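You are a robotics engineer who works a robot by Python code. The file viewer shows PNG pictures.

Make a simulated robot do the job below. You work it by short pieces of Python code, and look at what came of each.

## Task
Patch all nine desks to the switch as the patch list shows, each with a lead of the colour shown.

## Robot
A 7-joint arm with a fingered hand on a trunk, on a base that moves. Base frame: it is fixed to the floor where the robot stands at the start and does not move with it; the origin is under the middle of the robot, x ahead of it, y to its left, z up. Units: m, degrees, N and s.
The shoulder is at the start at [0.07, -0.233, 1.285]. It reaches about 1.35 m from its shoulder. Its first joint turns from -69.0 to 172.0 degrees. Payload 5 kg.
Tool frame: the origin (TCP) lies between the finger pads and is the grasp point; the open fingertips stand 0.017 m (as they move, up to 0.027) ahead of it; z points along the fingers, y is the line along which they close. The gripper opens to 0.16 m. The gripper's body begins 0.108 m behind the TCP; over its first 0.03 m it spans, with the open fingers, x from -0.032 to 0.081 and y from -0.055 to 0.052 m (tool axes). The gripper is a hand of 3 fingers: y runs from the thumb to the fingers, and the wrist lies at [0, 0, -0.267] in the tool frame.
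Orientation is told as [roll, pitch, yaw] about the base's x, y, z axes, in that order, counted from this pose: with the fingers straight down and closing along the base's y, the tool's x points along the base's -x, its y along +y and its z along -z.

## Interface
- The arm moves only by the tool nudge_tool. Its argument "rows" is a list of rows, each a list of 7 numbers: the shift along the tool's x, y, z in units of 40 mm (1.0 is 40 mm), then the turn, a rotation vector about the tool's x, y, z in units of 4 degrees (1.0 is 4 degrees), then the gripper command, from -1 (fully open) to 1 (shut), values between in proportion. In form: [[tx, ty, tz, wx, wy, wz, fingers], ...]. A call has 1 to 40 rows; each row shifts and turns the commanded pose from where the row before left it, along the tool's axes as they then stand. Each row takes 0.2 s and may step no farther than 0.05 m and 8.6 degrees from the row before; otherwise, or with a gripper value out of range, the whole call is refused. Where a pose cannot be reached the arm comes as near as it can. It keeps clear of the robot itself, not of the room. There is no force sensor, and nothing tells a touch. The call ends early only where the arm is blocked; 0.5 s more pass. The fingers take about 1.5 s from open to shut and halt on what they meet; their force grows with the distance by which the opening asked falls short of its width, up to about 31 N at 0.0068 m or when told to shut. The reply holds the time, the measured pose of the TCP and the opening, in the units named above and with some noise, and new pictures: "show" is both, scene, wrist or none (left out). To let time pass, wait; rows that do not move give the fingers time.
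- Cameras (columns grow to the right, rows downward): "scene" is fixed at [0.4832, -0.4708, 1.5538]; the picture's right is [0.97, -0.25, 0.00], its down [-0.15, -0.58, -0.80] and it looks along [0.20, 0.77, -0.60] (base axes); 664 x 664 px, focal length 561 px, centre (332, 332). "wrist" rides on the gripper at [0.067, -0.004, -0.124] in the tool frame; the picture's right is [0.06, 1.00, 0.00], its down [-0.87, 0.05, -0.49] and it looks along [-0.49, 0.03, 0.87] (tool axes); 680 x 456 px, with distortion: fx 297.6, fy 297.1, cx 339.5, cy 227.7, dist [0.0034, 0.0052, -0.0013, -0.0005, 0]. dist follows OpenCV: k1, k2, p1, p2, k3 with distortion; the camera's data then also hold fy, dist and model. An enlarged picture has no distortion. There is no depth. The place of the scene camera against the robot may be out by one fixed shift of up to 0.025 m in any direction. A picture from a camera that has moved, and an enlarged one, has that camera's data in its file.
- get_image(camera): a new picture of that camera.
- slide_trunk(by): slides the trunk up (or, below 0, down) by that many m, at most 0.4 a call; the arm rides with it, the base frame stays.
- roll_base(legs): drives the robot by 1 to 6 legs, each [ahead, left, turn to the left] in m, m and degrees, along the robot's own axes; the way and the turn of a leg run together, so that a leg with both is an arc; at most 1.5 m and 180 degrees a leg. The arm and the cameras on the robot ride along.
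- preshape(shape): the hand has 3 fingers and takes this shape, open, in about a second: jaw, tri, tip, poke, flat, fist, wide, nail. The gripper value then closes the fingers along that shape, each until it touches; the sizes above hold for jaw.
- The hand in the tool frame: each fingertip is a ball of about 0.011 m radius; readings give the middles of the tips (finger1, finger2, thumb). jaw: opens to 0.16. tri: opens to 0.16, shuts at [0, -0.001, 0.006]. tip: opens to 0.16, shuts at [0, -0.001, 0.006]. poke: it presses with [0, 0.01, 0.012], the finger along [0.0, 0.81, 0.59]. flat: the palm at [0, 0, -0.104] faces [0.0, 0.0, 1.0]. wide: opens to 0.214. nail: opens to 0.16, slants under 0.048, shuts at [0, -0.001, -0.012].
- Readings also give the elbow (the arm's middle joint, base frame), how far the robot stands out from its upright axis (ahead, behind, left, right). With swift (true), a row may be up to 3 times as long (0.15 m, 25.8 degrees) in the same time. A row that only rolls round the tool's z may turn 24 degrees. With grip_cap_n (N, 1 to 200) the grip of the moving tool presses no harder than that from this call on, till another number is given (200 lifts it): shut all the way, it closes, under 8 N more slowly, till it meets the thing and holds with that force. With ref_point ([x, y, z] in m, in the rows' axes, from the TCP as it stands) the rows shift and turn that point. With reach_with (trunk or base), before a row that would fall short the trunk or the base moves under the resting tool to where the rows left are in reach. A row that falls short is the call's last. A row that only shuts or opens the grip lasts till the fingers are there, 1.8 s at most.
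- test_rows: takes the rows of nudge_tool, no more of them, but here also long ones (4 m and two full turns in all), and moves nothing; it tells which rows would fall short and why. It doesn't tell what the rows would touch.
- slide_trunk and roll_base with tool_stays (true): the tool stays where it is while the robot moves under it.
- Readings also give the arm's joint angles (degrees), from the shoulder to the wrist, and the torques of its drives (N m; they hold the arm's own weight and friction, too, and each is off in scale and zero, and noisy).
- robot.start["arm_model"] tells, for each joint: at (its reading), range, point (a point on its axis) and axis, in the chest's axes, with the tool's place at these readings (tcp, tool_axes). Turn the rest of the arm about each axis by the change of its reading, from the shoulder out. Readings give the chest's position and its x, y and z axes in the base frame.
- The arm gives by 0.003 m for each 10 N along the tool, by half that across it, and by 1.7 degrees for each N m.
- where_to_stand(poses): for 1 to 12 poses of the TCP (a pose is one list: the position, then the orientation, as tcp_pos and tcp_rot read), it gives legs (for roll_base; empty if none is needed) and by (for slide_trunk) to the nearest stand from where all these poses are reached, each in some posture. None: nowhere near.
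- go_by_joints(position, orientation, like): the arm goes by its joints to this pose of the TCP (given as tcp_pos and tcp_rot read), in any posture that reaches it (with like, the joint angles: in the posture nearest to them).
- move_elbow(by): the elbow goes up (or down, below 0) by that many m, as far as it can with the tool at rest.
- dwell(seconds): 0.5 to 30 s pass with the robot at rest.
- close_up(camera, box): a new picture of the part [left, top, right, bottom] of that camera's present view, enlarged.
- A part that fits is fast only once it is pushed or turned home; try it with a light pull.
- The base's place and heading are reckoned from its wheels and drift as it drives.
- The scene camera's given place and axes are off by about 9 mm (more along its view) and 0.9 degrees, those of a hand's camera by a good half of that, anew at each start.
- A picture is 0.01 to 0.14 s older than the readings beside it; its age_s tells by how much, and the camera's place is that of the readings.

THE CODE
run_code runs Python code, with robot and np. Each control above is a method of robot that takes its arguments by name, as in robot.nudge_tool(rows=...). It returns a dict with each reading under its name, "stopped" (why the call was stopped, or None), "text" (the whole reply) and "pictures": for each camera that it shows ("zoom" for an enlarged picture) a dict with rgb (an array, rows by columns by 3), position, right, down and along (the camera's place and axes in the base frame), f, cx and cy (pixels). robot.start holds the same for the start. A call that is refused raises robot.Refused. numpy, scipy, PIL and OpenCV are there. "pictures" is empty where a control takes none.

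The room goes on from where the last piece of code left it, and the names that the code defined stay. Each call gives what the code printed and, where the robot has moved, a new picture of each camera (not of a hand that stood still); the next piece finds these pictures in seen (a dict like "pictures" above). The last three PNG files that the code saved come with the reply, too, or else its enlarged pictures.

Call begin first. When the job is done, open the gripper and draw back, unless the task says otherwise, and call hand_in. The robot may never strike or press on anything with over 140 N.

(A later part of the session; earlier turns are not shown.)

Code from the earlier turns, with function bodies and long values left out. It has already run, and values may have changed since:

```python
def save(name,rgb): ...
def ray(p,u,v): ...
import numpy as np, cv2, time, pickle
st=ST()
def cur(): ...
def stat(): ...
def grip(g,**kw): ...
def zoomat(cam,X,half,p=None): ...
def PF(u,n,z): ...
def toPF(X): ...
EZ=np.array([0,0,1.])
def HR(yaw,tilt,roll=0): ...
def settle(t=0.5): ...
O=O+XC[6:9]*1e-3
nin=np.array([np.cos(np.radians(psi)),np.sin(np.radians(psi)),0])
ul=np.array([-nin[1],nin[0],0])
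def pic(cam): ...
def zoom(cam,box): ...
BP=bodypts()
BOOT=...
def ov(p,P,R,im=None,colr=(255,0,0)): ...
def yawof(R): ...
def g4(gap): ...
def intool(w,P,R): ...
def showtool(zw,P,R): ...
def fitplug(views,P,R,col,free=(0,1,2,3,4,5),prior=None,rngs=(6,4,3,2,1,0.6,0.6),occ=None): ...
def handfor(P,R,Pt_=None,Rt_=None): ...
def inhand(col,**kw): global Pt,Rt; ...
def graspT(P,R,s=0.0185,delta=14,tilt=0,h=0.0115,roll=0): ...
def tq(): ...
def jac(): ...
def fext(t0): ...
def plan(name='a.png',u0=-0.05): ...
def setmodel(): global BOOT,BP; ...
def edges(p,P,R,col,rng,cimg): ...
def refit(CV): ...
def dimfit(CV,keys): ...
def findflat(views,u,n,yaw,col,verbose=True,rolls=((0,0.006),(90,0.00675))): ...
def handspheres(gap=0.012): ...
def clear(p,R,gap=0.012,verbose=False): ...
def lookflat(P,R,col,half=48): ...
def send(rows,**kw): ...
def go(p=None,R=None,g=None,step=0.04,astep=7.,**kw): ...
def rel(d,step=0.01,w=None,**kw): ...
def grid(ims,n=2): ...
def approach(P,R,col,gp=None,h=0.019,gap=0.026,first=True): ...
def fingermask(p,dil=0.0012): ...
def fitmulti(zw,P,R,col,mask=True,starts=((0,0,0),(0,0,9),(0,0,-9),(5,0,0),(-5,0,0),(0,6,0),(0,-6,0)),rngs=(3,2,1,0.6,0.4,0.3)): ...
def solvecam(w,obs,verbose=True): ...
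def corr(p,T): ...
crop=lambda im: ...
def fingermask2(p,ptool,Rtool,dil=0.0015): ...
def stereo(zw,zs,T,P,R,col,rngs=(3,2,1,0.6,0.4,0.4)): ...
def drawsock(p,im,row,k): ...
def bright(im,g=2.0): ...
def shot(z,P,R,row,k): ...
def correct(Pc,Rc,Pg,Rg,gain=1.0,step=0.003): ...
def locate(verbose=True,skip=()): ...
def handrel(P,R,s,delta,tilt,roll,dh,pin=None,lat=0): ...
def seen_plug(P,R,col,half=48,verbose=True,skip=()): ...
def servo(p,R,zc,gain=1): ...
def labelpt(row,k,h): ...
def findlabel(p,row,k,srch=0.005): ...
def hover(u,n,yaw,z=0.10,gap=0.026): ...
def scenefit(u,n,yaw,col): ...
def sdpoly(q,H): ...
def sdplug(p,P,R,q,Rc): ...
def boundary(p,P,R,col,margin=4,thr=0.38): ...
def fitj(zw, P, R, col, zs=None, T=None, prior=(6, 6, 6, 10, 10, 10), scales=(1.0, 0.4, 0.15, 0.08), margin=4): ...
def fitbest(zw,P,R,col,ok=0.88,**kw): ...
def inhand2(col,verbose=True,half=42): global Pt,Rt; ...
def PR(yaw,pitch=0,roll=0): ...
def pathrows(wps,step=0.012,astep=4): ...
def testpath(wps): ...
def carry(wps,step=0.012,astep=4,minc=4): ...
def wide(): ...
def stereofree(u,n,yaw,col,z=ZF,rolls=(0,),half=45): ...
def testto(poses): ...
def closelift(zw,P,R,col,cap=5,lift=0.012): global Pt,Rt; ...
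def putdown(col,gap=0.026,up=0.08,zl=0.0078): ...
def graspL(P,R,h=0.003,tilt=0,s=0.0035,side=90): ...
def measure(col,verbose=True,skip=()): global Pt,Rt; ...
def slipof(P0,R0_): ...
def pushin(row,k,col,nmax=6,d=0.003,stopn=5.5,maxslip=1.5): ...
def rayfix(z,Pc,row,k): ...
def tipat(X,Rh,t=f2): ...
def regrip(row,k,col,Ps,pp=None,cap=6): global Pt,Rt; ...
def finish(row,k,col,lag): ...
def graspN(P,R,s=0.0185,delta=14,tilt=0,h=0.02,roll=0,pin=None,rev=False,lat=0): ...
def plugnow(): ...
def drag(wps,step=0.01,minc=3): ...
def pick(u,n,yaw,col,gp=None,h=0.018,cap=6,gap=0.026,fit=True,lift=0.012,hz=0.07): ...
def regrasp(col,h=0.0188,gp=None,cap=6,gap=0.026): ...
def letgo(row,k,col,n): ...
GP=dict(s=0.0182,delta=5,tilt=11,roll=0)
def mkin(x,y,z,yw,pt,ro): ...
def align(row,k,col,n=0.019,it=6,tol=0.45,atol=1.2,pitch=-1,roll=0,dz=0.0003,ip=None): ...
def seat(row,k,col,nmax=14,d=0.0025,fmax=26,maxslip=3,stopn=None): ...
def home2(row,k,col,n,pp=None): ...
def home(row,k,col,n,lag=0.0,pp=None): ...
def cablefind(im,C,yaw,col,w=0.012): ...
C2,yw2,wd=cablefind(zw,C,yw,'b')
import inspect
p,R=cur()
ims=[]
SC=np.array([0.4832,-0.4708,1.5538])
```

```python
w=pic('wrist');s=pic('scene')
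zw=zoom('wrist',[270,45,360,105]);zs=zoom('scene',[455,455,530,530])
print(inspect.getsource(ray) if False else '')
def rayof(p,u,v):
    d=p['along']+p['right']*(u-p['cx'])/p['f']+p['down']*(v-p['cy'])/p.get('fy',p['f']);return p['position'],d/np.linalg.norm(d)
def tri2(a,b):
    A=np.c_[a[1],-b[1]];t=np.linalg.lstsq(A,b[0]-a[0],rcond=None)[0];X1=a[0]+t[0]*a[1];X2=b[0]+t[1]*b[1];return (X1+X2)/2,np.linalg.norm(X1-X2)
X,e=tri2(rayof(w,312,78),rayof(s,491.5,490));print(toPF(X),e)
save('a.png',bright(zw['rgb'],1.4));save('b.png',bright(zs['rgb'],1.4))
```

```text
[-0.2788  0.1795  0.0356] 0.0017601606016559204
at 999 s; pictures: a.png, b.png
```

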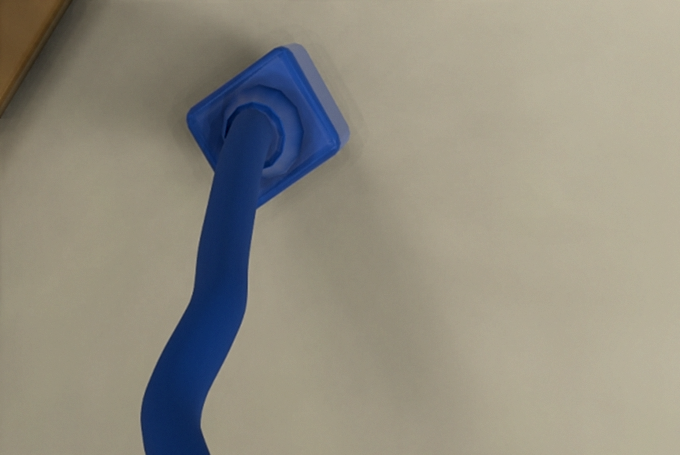

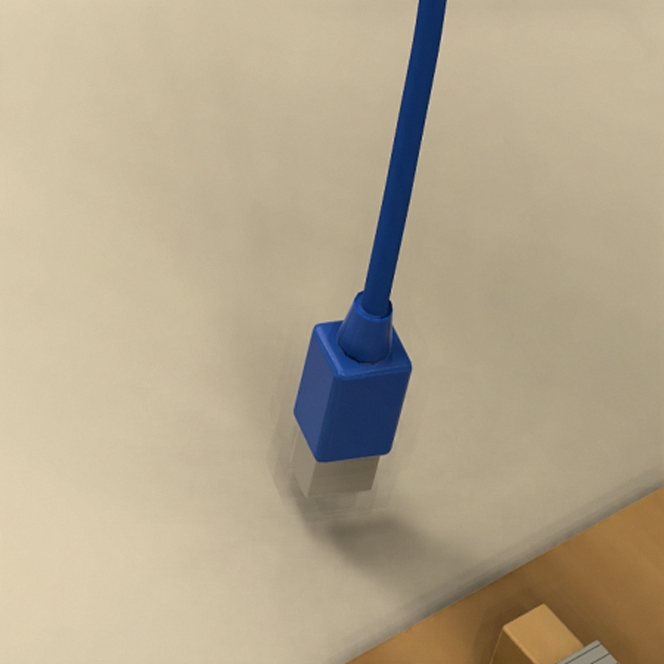

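```python
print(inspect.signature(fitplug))
X0=PF(-0.2788,0.1795,0.024)
zw=zoom('wrist',[270,45,360,105]);zs=zoom('scene',[455,455,530,530])
# rear-face corners by hand, on a level plane at z=0.045
def onzp(p,u,v,z):
    o,d=rayof(p,u,v);t=(O[2]+z-o[2])/d[2];return o+t*d
for p_,pts in((zw,[(186,115),(287,44),(343,149)]),(zs,[(316,324),(332,378),(412,367)])):
    Q=np.array([toPF(onzp(p_,u,v,0.045)) for u,v in pts])*1e3;print(Q.round(1),np.linalg.norm(np.diff(Q,axis=0),axis=1).round(1),[round(np.degrees(np.arctan2(d[0],-d[1])),0) for d in np.diff(Q,axis=0)])
res=[]
for yw in range(-90,90,30):
    try:
        P,R,inf=fitplug([zs],X0,PR(yw,-88,0),'b',prior=[10,10,3,20,20,20])
        res.append((inf['inl'],P,R));print(yw,(toPF(P)*1e3).round(1),'x',(R[:,0]@np.c_[ul,-nin,EZ]).round(2),'z',(R[:,2]@np.c_[ul,-nin,EZ]).round(2),inf)
    except Exception as e: print(e)
b=max(res,key=lambda t:t[0]);save('a.png',ov(zs,b[1],b[2]));save('b.png',ov(zw,b[1],b[2]))
```

```text
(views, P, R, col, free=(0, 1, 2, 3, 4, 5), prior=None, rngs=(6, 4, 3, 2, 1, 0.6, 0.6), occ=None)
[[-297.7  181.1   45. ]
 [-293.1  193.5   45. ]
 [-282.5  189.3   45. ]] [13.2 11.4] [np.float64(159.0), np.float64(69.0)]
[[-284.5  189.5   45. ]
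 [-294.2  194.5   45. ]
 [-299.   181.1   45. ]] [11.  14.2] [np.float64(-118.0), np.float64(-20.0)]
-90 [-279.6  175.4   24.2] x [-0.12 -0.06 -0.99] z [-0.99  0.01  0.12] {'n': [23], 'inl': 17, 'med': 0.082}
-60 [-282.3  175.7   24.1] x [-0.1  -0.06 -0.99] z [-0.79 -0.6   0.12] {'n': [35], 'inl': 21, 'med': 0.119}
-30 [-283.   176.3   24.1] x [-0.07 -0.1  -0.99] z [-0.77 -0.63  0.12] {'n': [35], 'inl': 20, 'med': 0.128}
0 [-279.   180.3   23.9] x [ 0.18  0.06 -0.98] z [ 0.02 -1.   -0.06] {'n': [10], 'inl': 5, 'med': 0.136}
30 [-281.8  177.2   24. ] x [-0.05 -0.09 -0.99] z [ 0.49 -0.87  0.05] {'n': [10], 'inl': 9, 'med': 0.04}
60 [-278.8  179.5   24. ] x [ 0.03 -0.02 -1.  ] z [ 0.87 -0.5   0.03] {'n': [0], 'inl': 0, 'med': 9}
at 999 s; pictures: a.png, b.png
```

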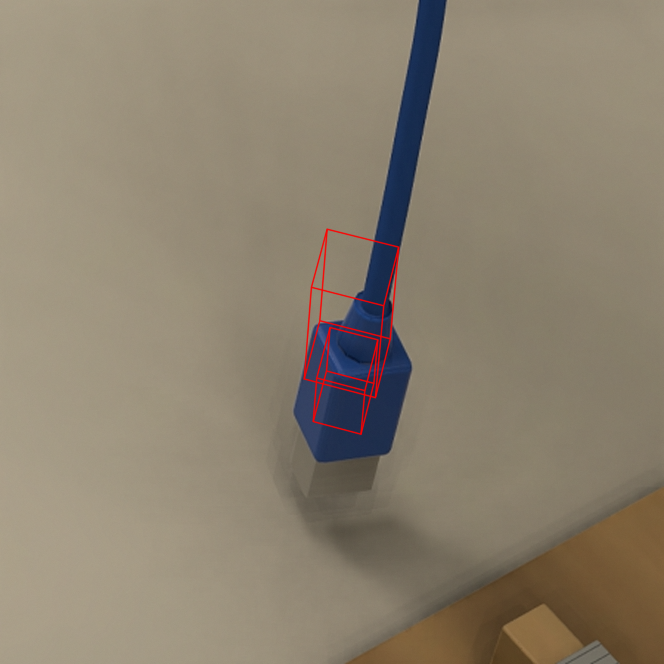

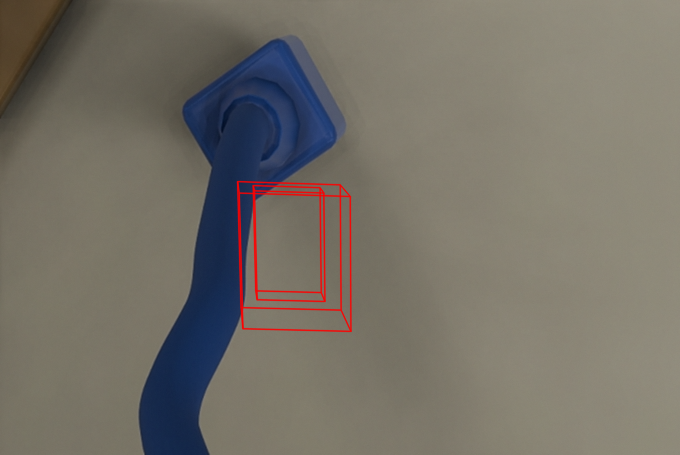

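```python
p1,R1=PF(-0.22,0.09,0.225),HR(-3,12);print(testto([(p1,R1)]),clear(p1,R1,0.002))
go(PF(-0.228,0.125,0.22),HR(18,5),step=0.008,astep=3);go(p1,R1,step=0.008,astep=3);settle(1.5)
print(st.r['elbow'],np.linalg.norm(st.r['elbow']-SC))
```

```text
every row is in reach {'table': (221.5, 15), 'panel': (76.4, 17), 'list': (110.4, 21), 'plugs': (170.0, 33)}
[0.6489, -0.3115, 1.4784] 0.24190522937712616
at 1005 s; pictures: scene, wrist
```

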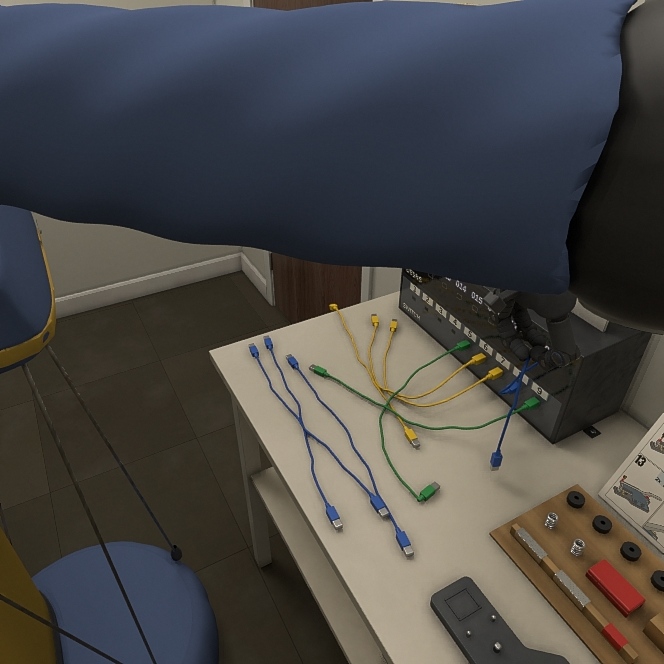

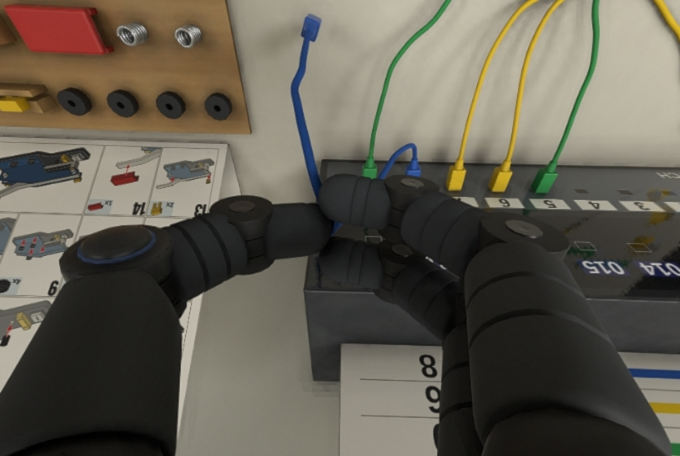

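```python
zw=zoom('wrist',[268,0,358,60]);zs=zoom('scene',[460,425,535,500])
X,e=tri2(rayof(pic('wrist'),312,27),rayof(pic('scene'),496,460));print(toPF(X),e)
save('a.png',bright(zw['rgb'],1.4));save('b.png',bright(zs['rgb'],1.4))
```

```text
[-0.2409  0.1401  0.0436] 0.0008141705200070867
at 1006 s; pictures: a.png, b.png
```

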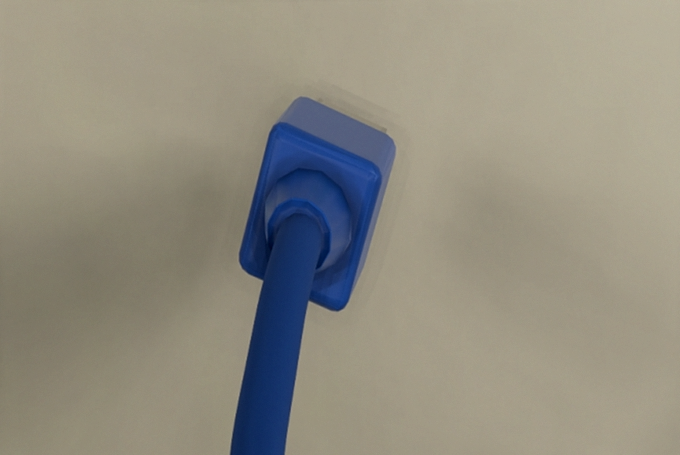

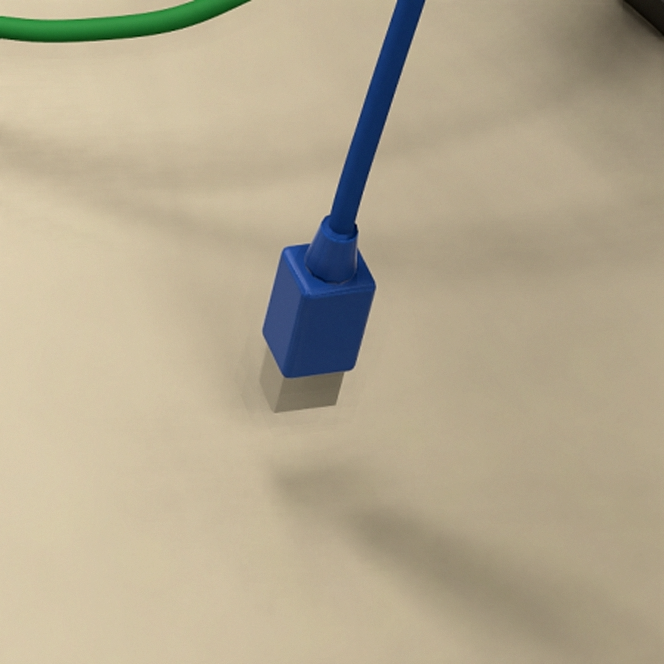

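```python
R1=HR(-3,12);ims=[]
go(PF(-0.203,0.072,0.222),R1,step=0.004);settle(1.5)
go(PF(-0.203,0.072,0.206),R1,step=0.003);settle(0.5);ims.append(zoom('scene',[450,410,560,520])['rgb'])
go(PF(-0.208,0.074,0.201),R1,step=0.003);settle(0.5);ims.append(zoom('scene',[450,410,560,520])['rgb'])
save('a.png',grid(ims))
```

```text
at 1014 s; pictures: scene, wrist, a.png
```

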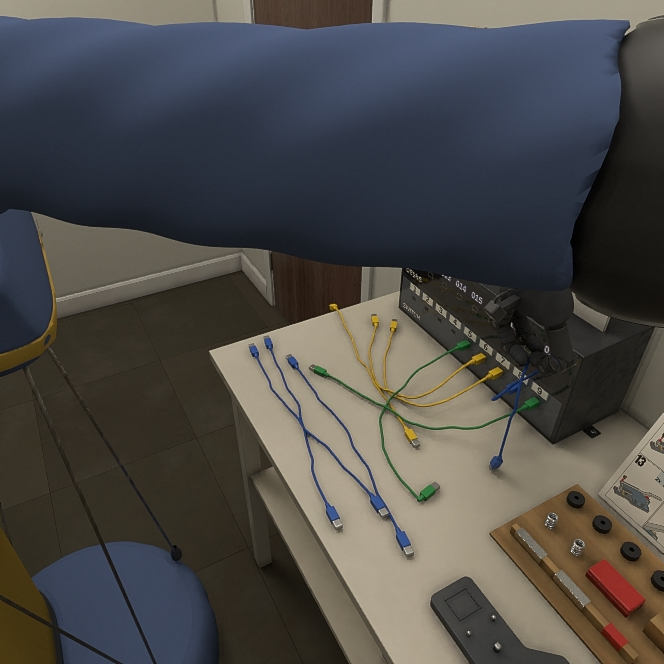

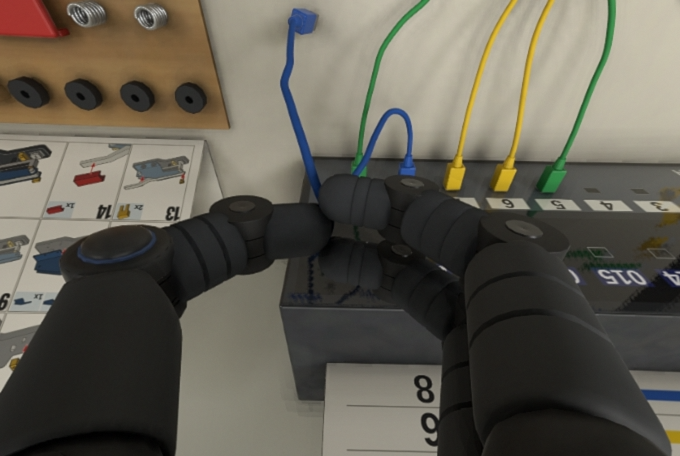

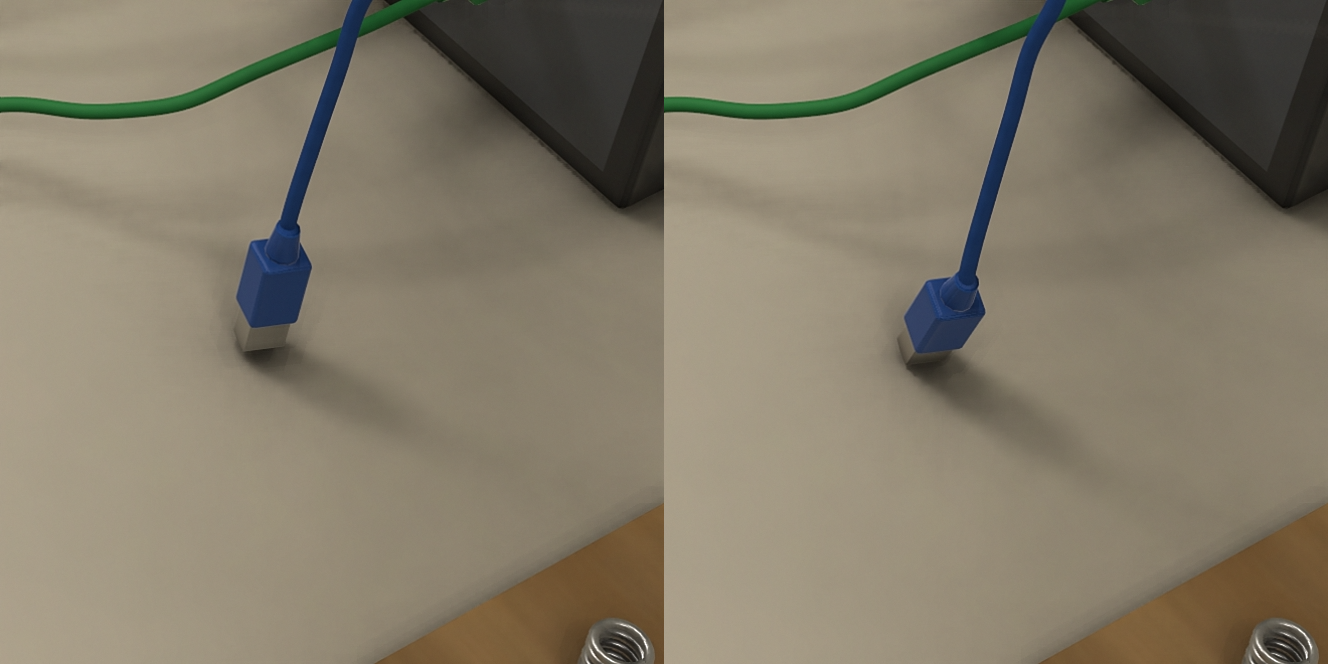

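```python
ims=[]
for w in [(-0.220,0.084,0.193),(-0.229,0.094,0.178),(-0.232,0.105,0.158)]:
    go(PF(*w),R1,step=0.003);settle(0.5);ims.append(zoom('scene',[450,410,560,520])['rgb'])
save('a.png',grid(ims))
```

```text
at 1021 s; pictures: scene, wrist, a.png
```

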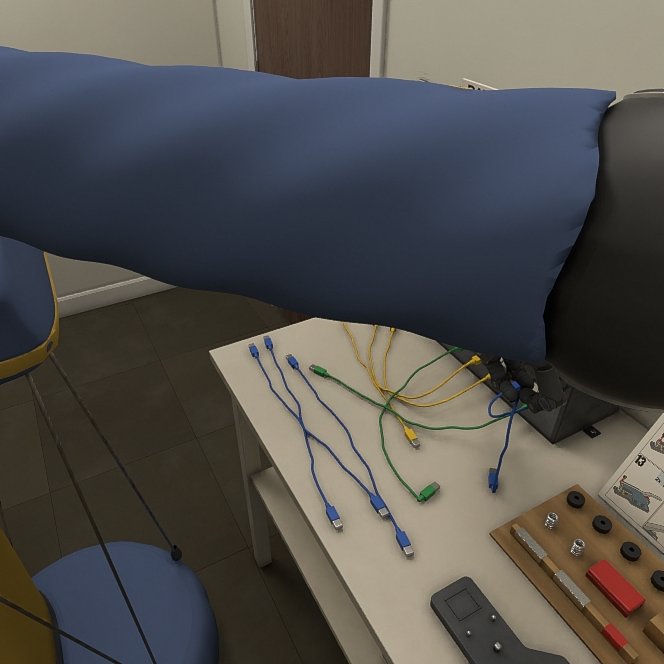

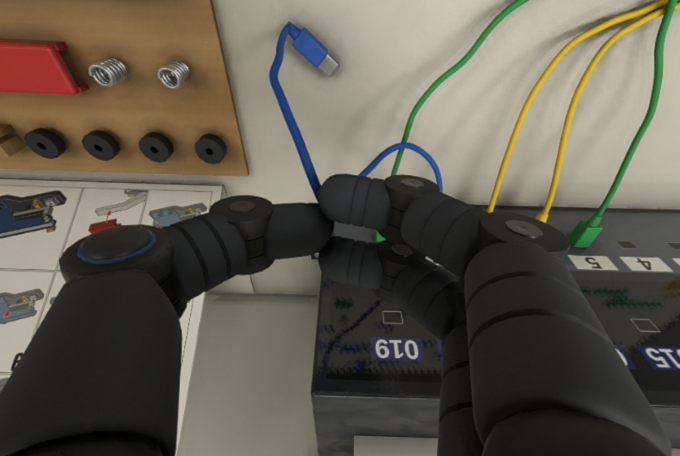

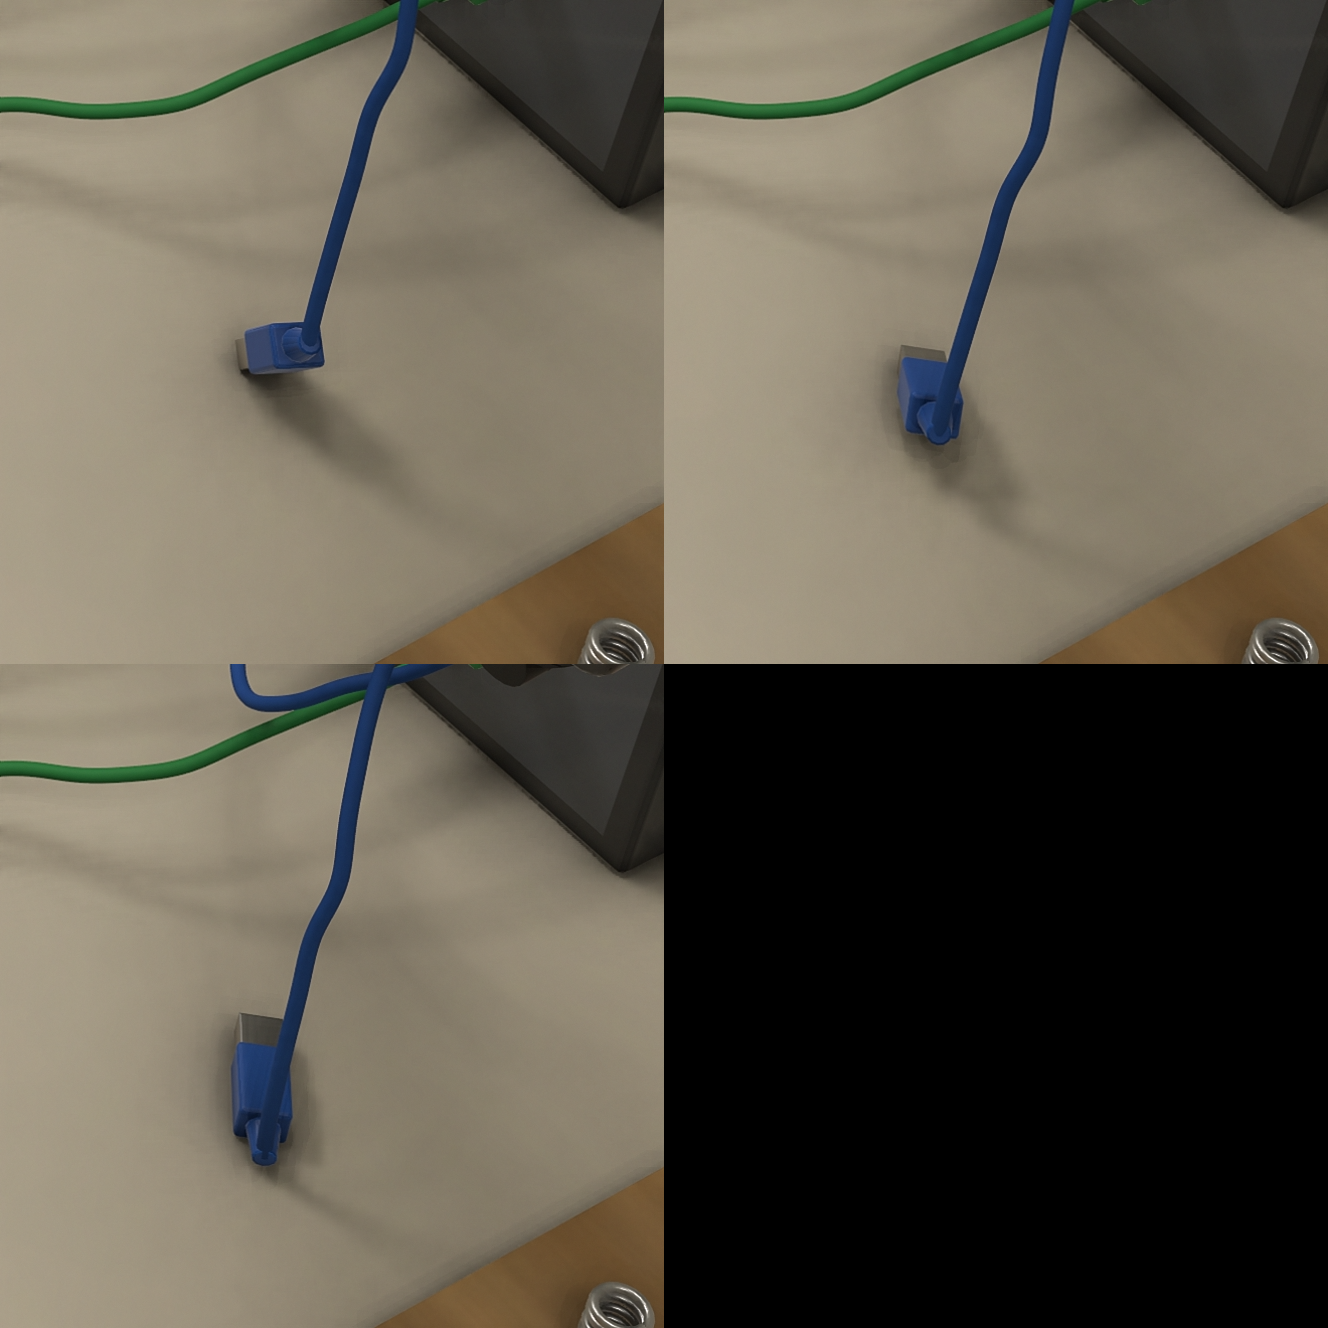

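```python
ims=[]
for w,yw,tl in [((-0.228,0.15,0.148),15,8),((-0.205,0.2,0.12),40,3),((-0.175,0.218,0.075),60,0),((-0.155,0.222,0.03),66,0)]:
    go(PF(*w),HR(yw,tl),step=0.006,astep=3);settle(0.5);ims.append(zoom('scene',[390,370,570,550])['rgb'])
save('a.png',grid(ims))
```

```text
at 1033 s; pictures: scene, wrist, a.png
```

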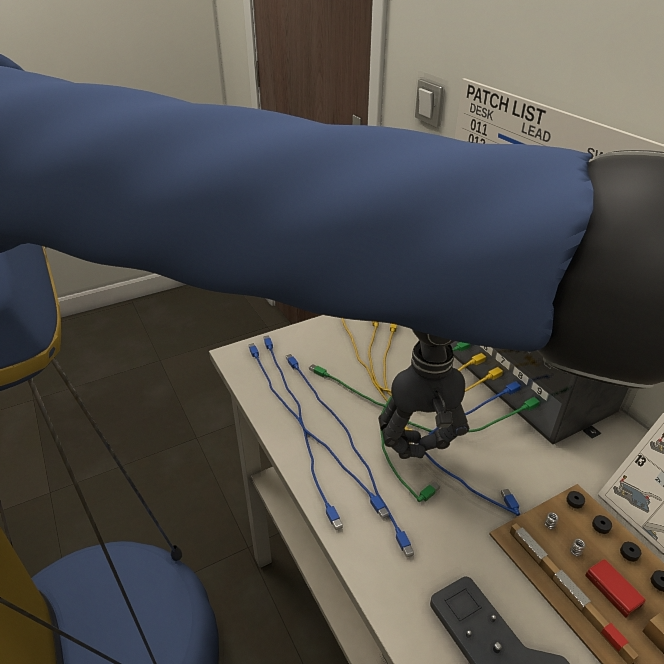

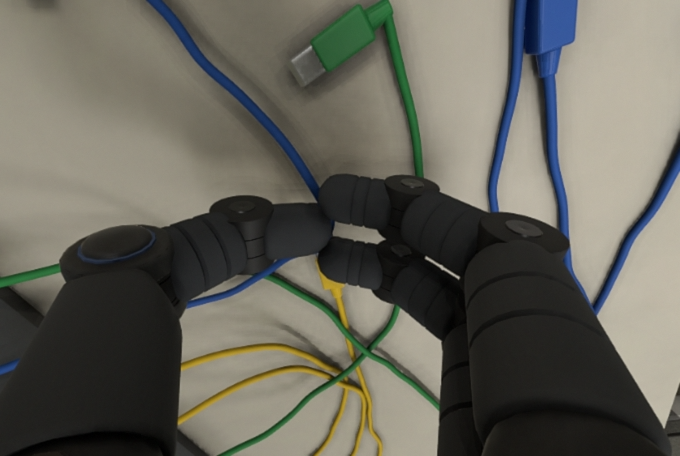

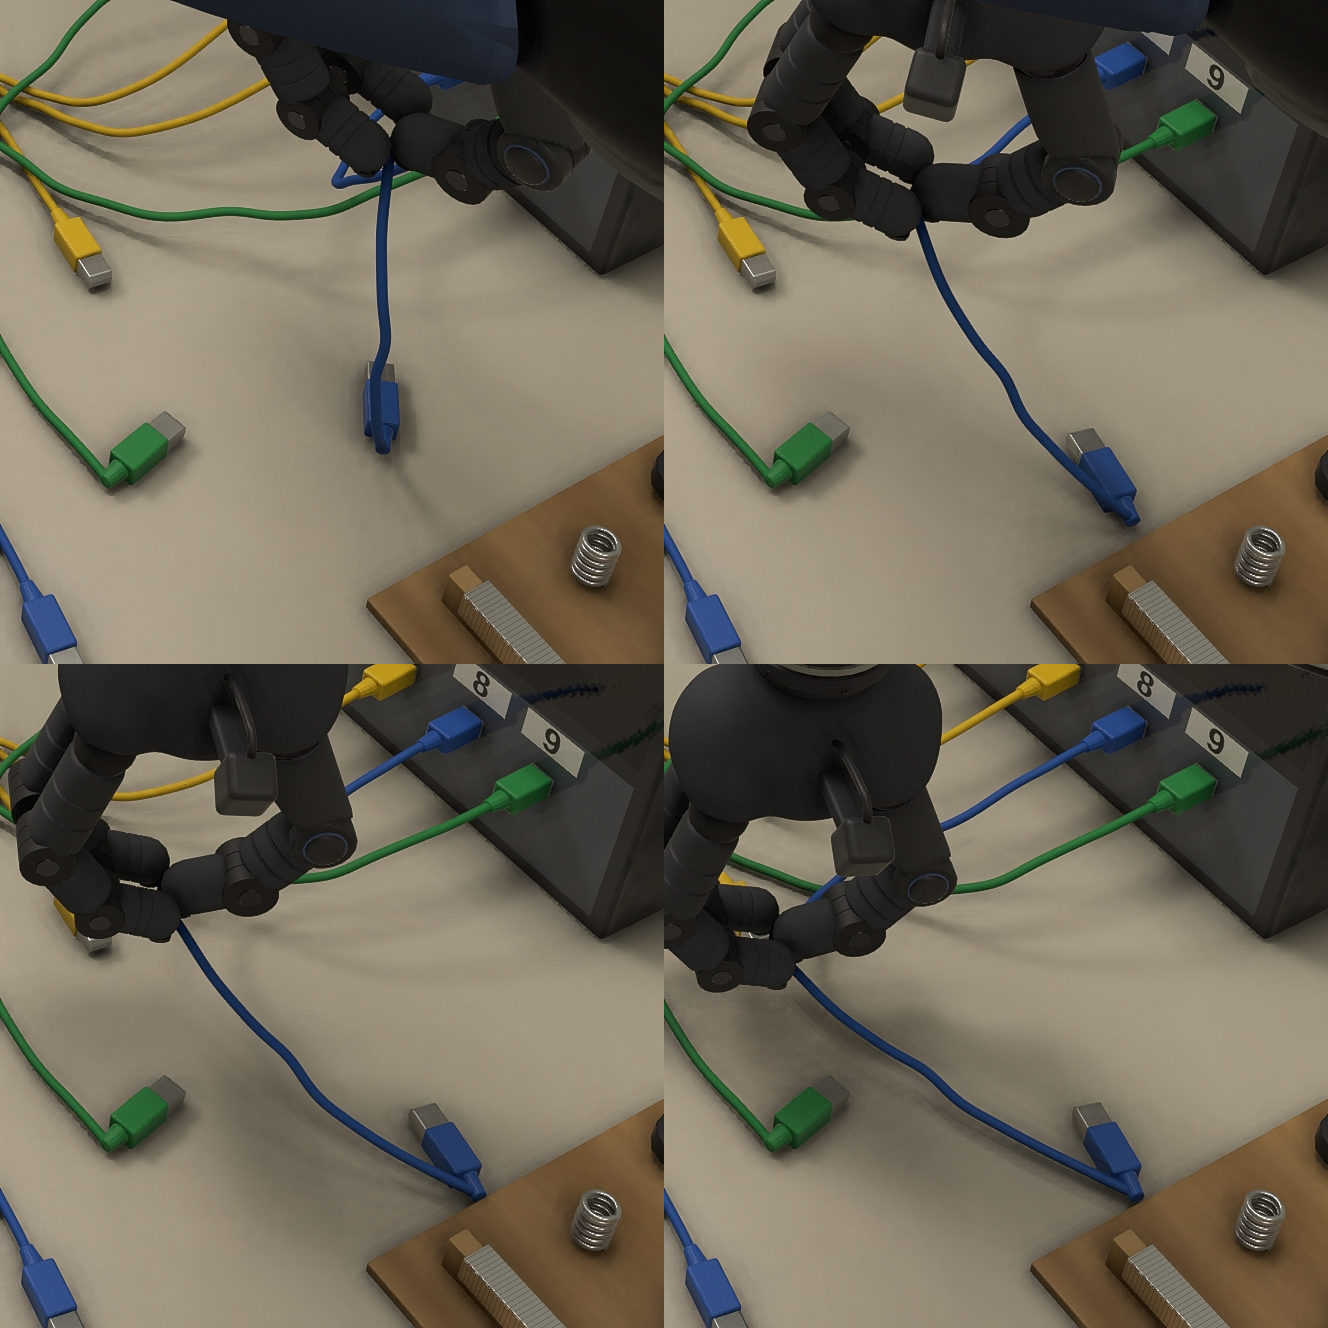

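```python
print(np.ptp(BP,axis=0),BP.min(0),BOOT.min(0),BOOT.max(0))
ims=[]
for w,yw,tl in [((-0.13,0.232,0.032),68,0),((-0.108,0.238,0.032),72,0),((-0.088,0.24,0.032),77,0)]:
    go(PF(*w),HR(yw,tl),step=0.006,astep=3);settle(0.5);ims.append(zoom('scene',[360,350,560,550])['rgb'])
save('a.png',grid(ims))
```

```text
[0.0237 0.0135 0.0121] [-0.0237 -0.0068 -0.0061] [-0.0337 -0.0044 -0.0044] [-0.0237  0.0044  0.0044]
at 1039 s; pictures: scene, wrist, a.png
```

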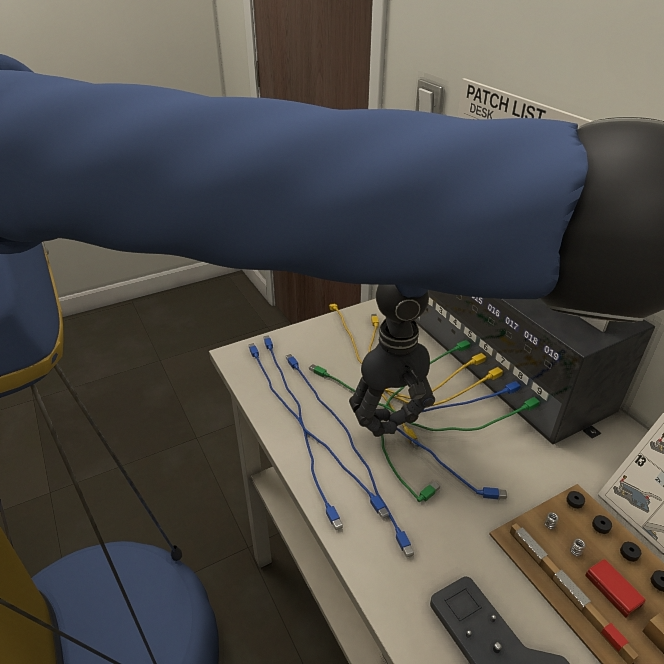

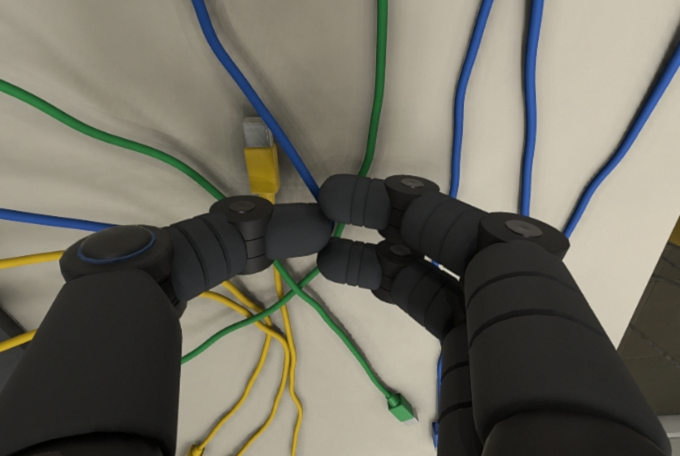

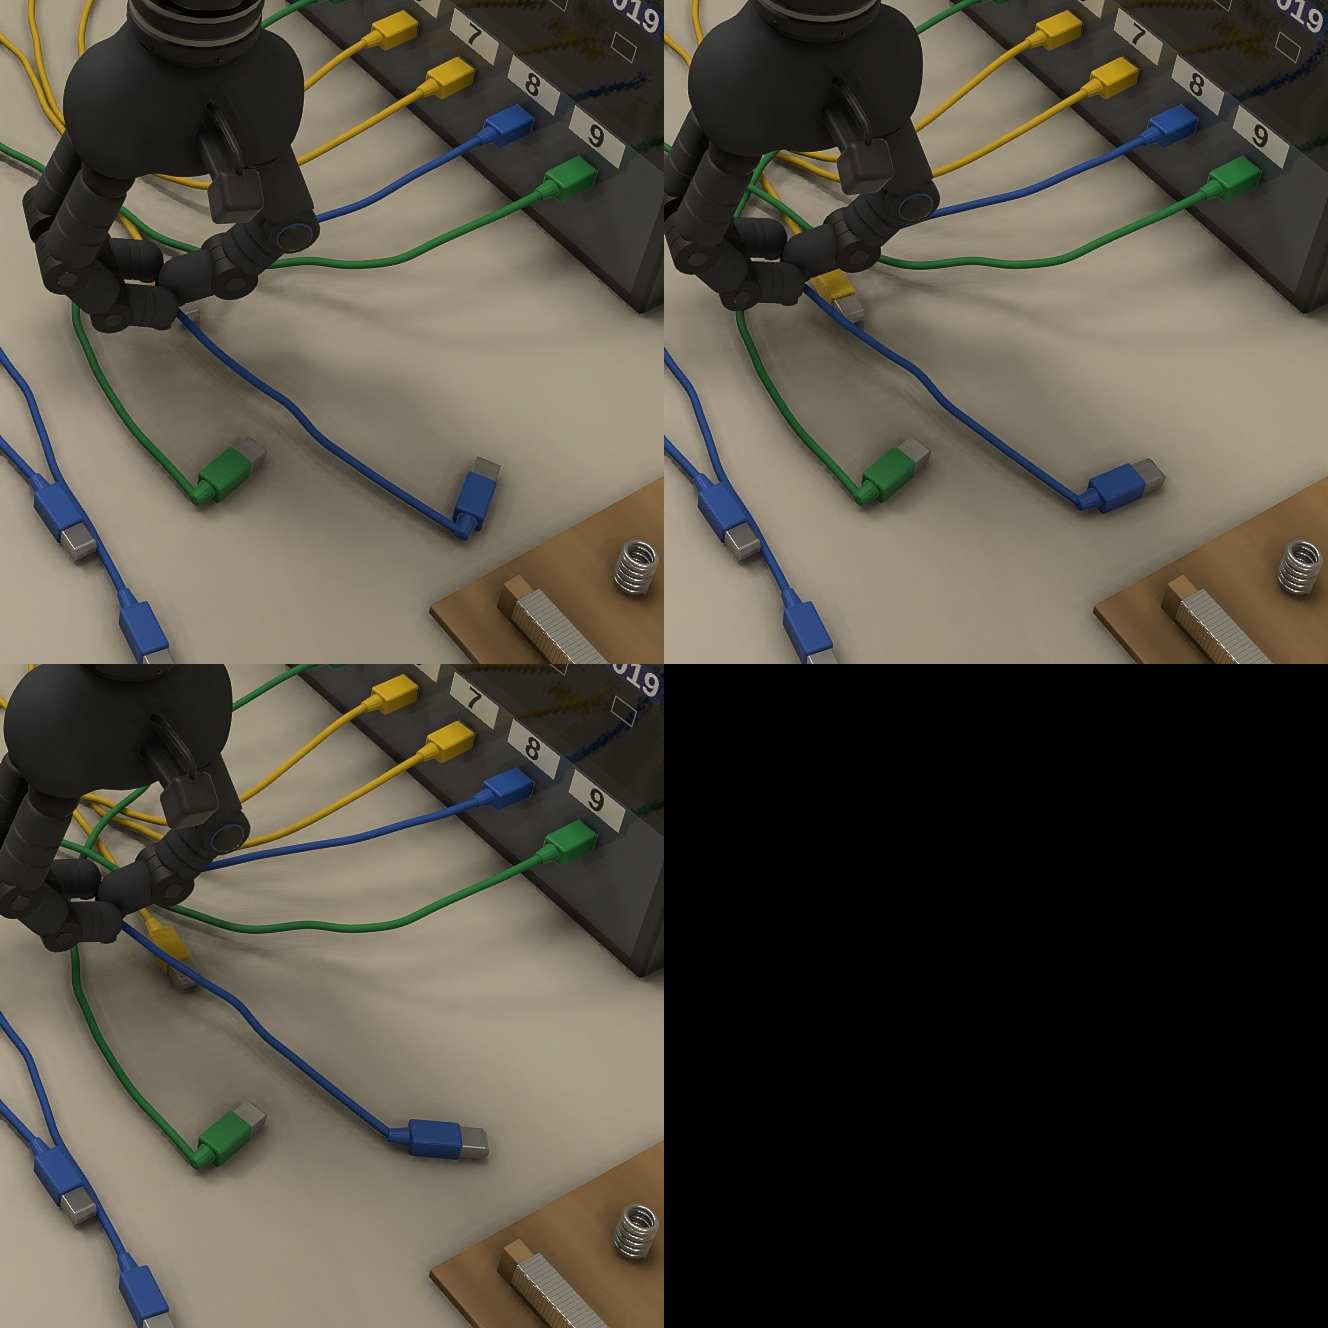

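```python
go(PF(-0.088,0.236,0.02),HR(77,0),step=0.004);settle(0.3)
grip(g4(0.008));settle(0.5);grip(g4(0.026));settle(0.5);im1=zoom('scene',[360,350,560,550])['rgb']
rel([0,0,0.07],step=0.01);settle();im2=zoom('scene',[360,350,560,550])['rgb']
save('a.png',grid([im1,im2]));plan('b.png')
```

```text
Traceback (most recent call last):
  File "code163", line 1, in <module>
    go(PF(-0.088,0.236,0.02),HR(77,0),step=0.004);settle(0.3)
                                                  ~~~~~~^^^^^
  File "code12", line 3, in settle
    def settle(t=0.5): return upd(robot.dwell(seconds=t))
                                  ~~~~~~~~~~~^^^^^^^^^^^
Refused: 0.3 is not a number from 0.5 to 30
at 1040 s; pictures: scene, wrist
```

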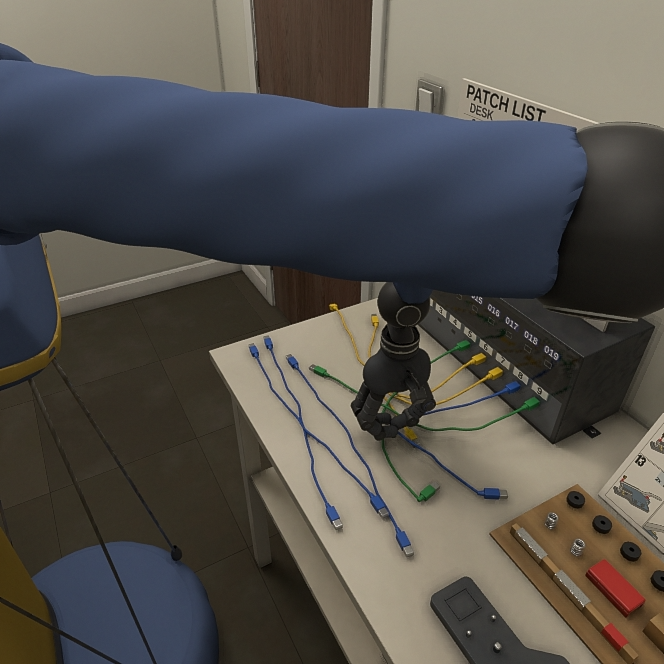

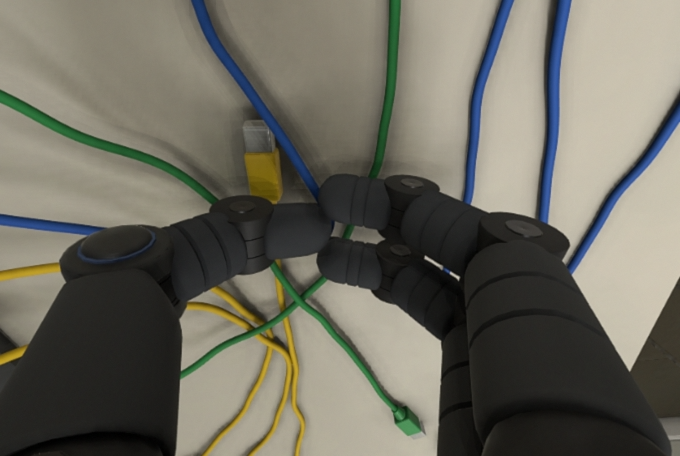

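```python
grip(g4(0.008));settle(0.5);grip(g4(0.026));settle(0.5);im1=zoom('scene',[360,350,560,550])['rgb']
rel([0,0,0.07],step=0.01);settle();im2=zoom('scene',[360,350,560,550])['rgb']
save('a.png',grid([im1,im2]));plan('b.png')
```

```text
at 1045 s; pictures: scene, wrist, a.png, b.png
```

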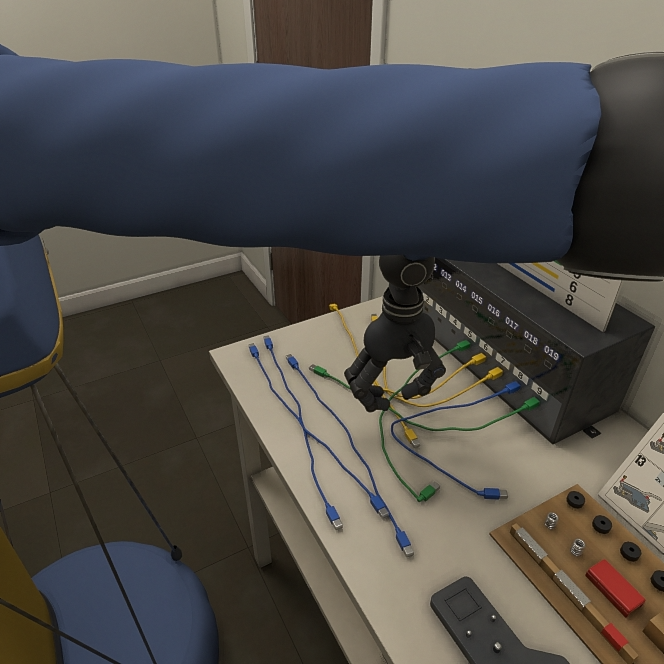

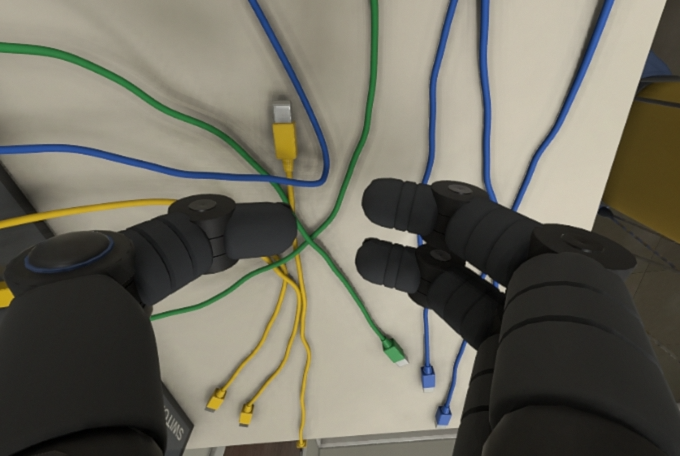

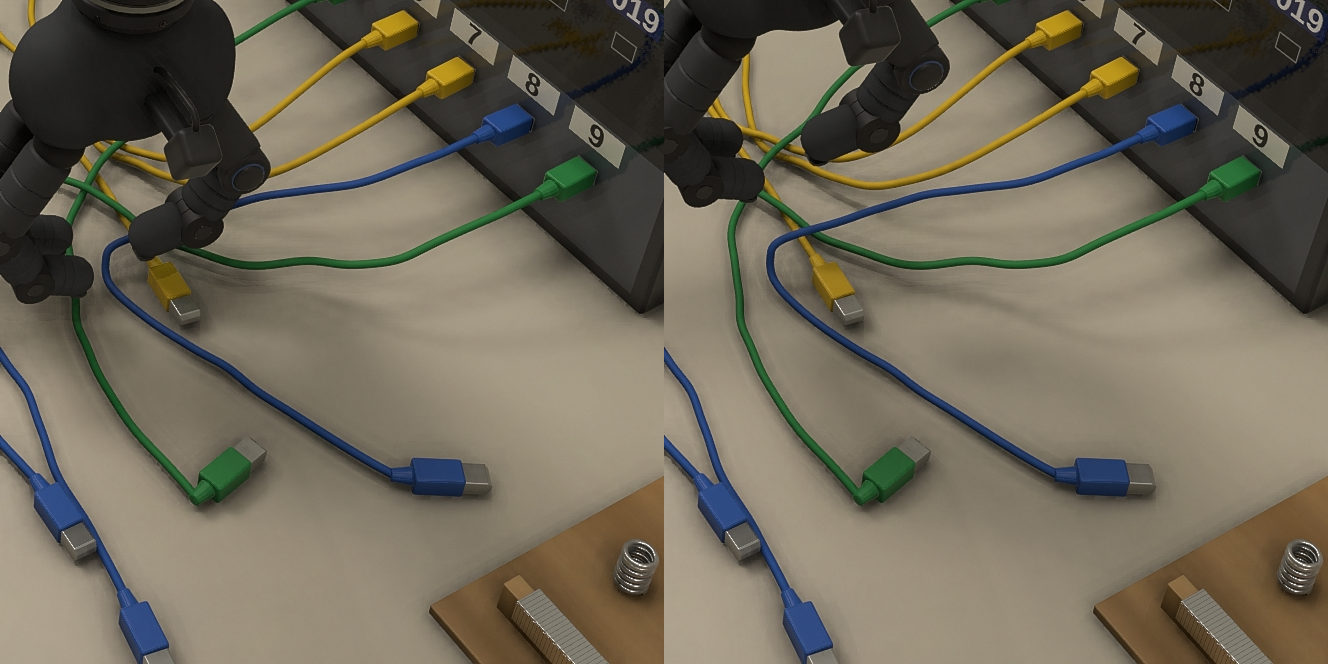

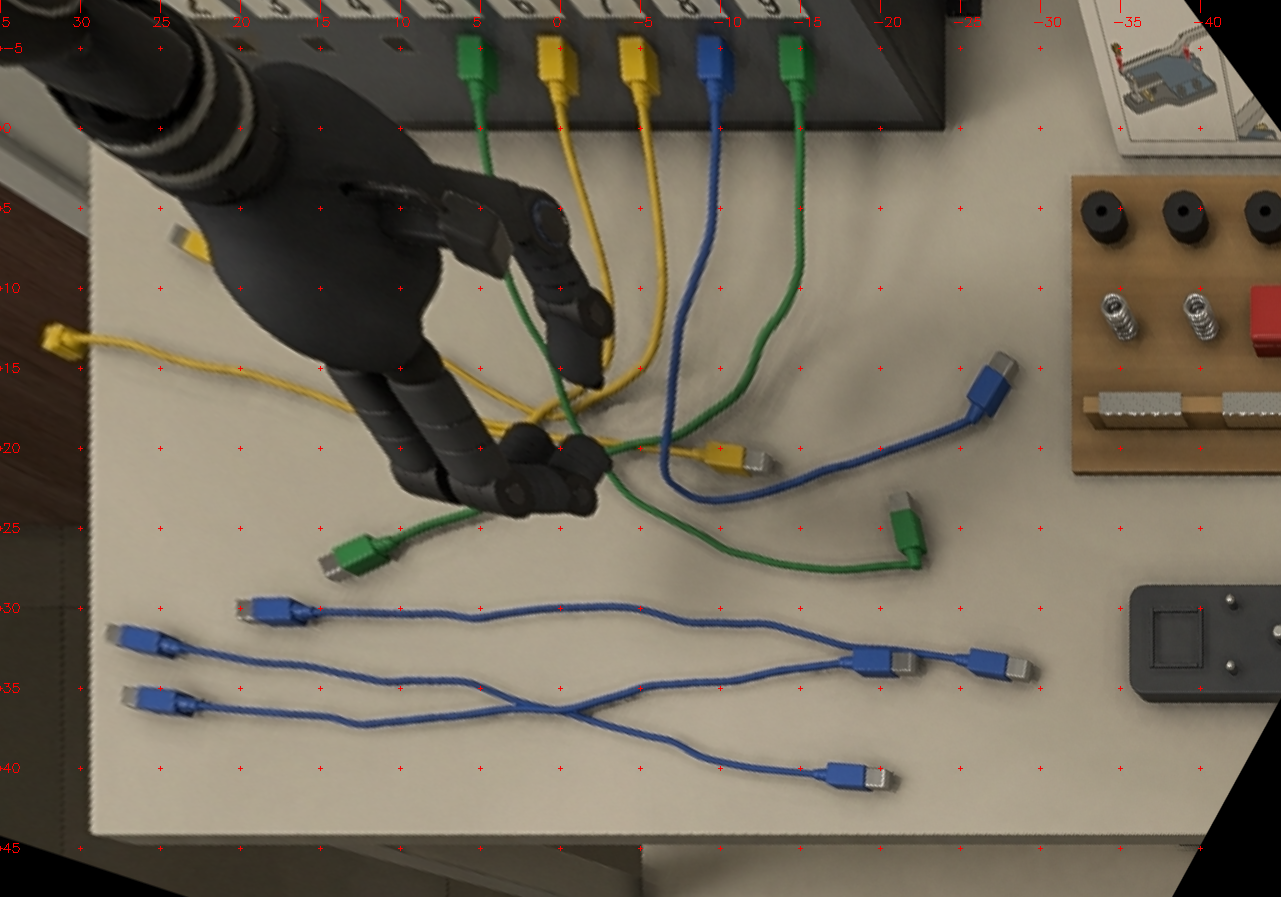

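```python
P,R,zs=scenefit(-0.276,0.153,-32,'b')
p,Rh=graspN(P,R,h=0.06,**GP);print(testto([(p,Rh)]))
go(p+EZ*0.03,Rh,g=g4(0.026));go(p,Rh);settle()
zw=zoomat('wrist',P-R[:,0]*0.01,55);q=toPF(P)
o=findflat([zw],q[0],q[1],yawof(R),'b');save('a.png',grid([ov(zw,*o[0][:2]),ov(zw,*o[1][:2])]));stat()
```

```text
scene [-275.2  155.1    6.1] -32.2 {'n': [99], 'inl': 94, 'med': 0.072}
every row is in reach
 roll 0 [-273.8  154.6    6. ] -31.9 {'n': [116], 'inl': 108, 'med': 0.079}
 roll 90 [-274.1  156.1    6.8] -33.8 {'n': [73], 'inl': 54, 'med': 0.091}
t 1050.3 pos [0.8484, 0.0056, 0.8447] rot [-1.2, -10.9, -11.8] gap 0.0249 err [-0.1 -1.2 -1.5] [-0.21  0.1   0.22] q [88.6, 58.0, -116.7, 109.8, -62.3, -21.0, 75.5] chest [0.0901, 0.2445, 1.4196]
at 1050 s; pictures: scene, wrist, a.png
```

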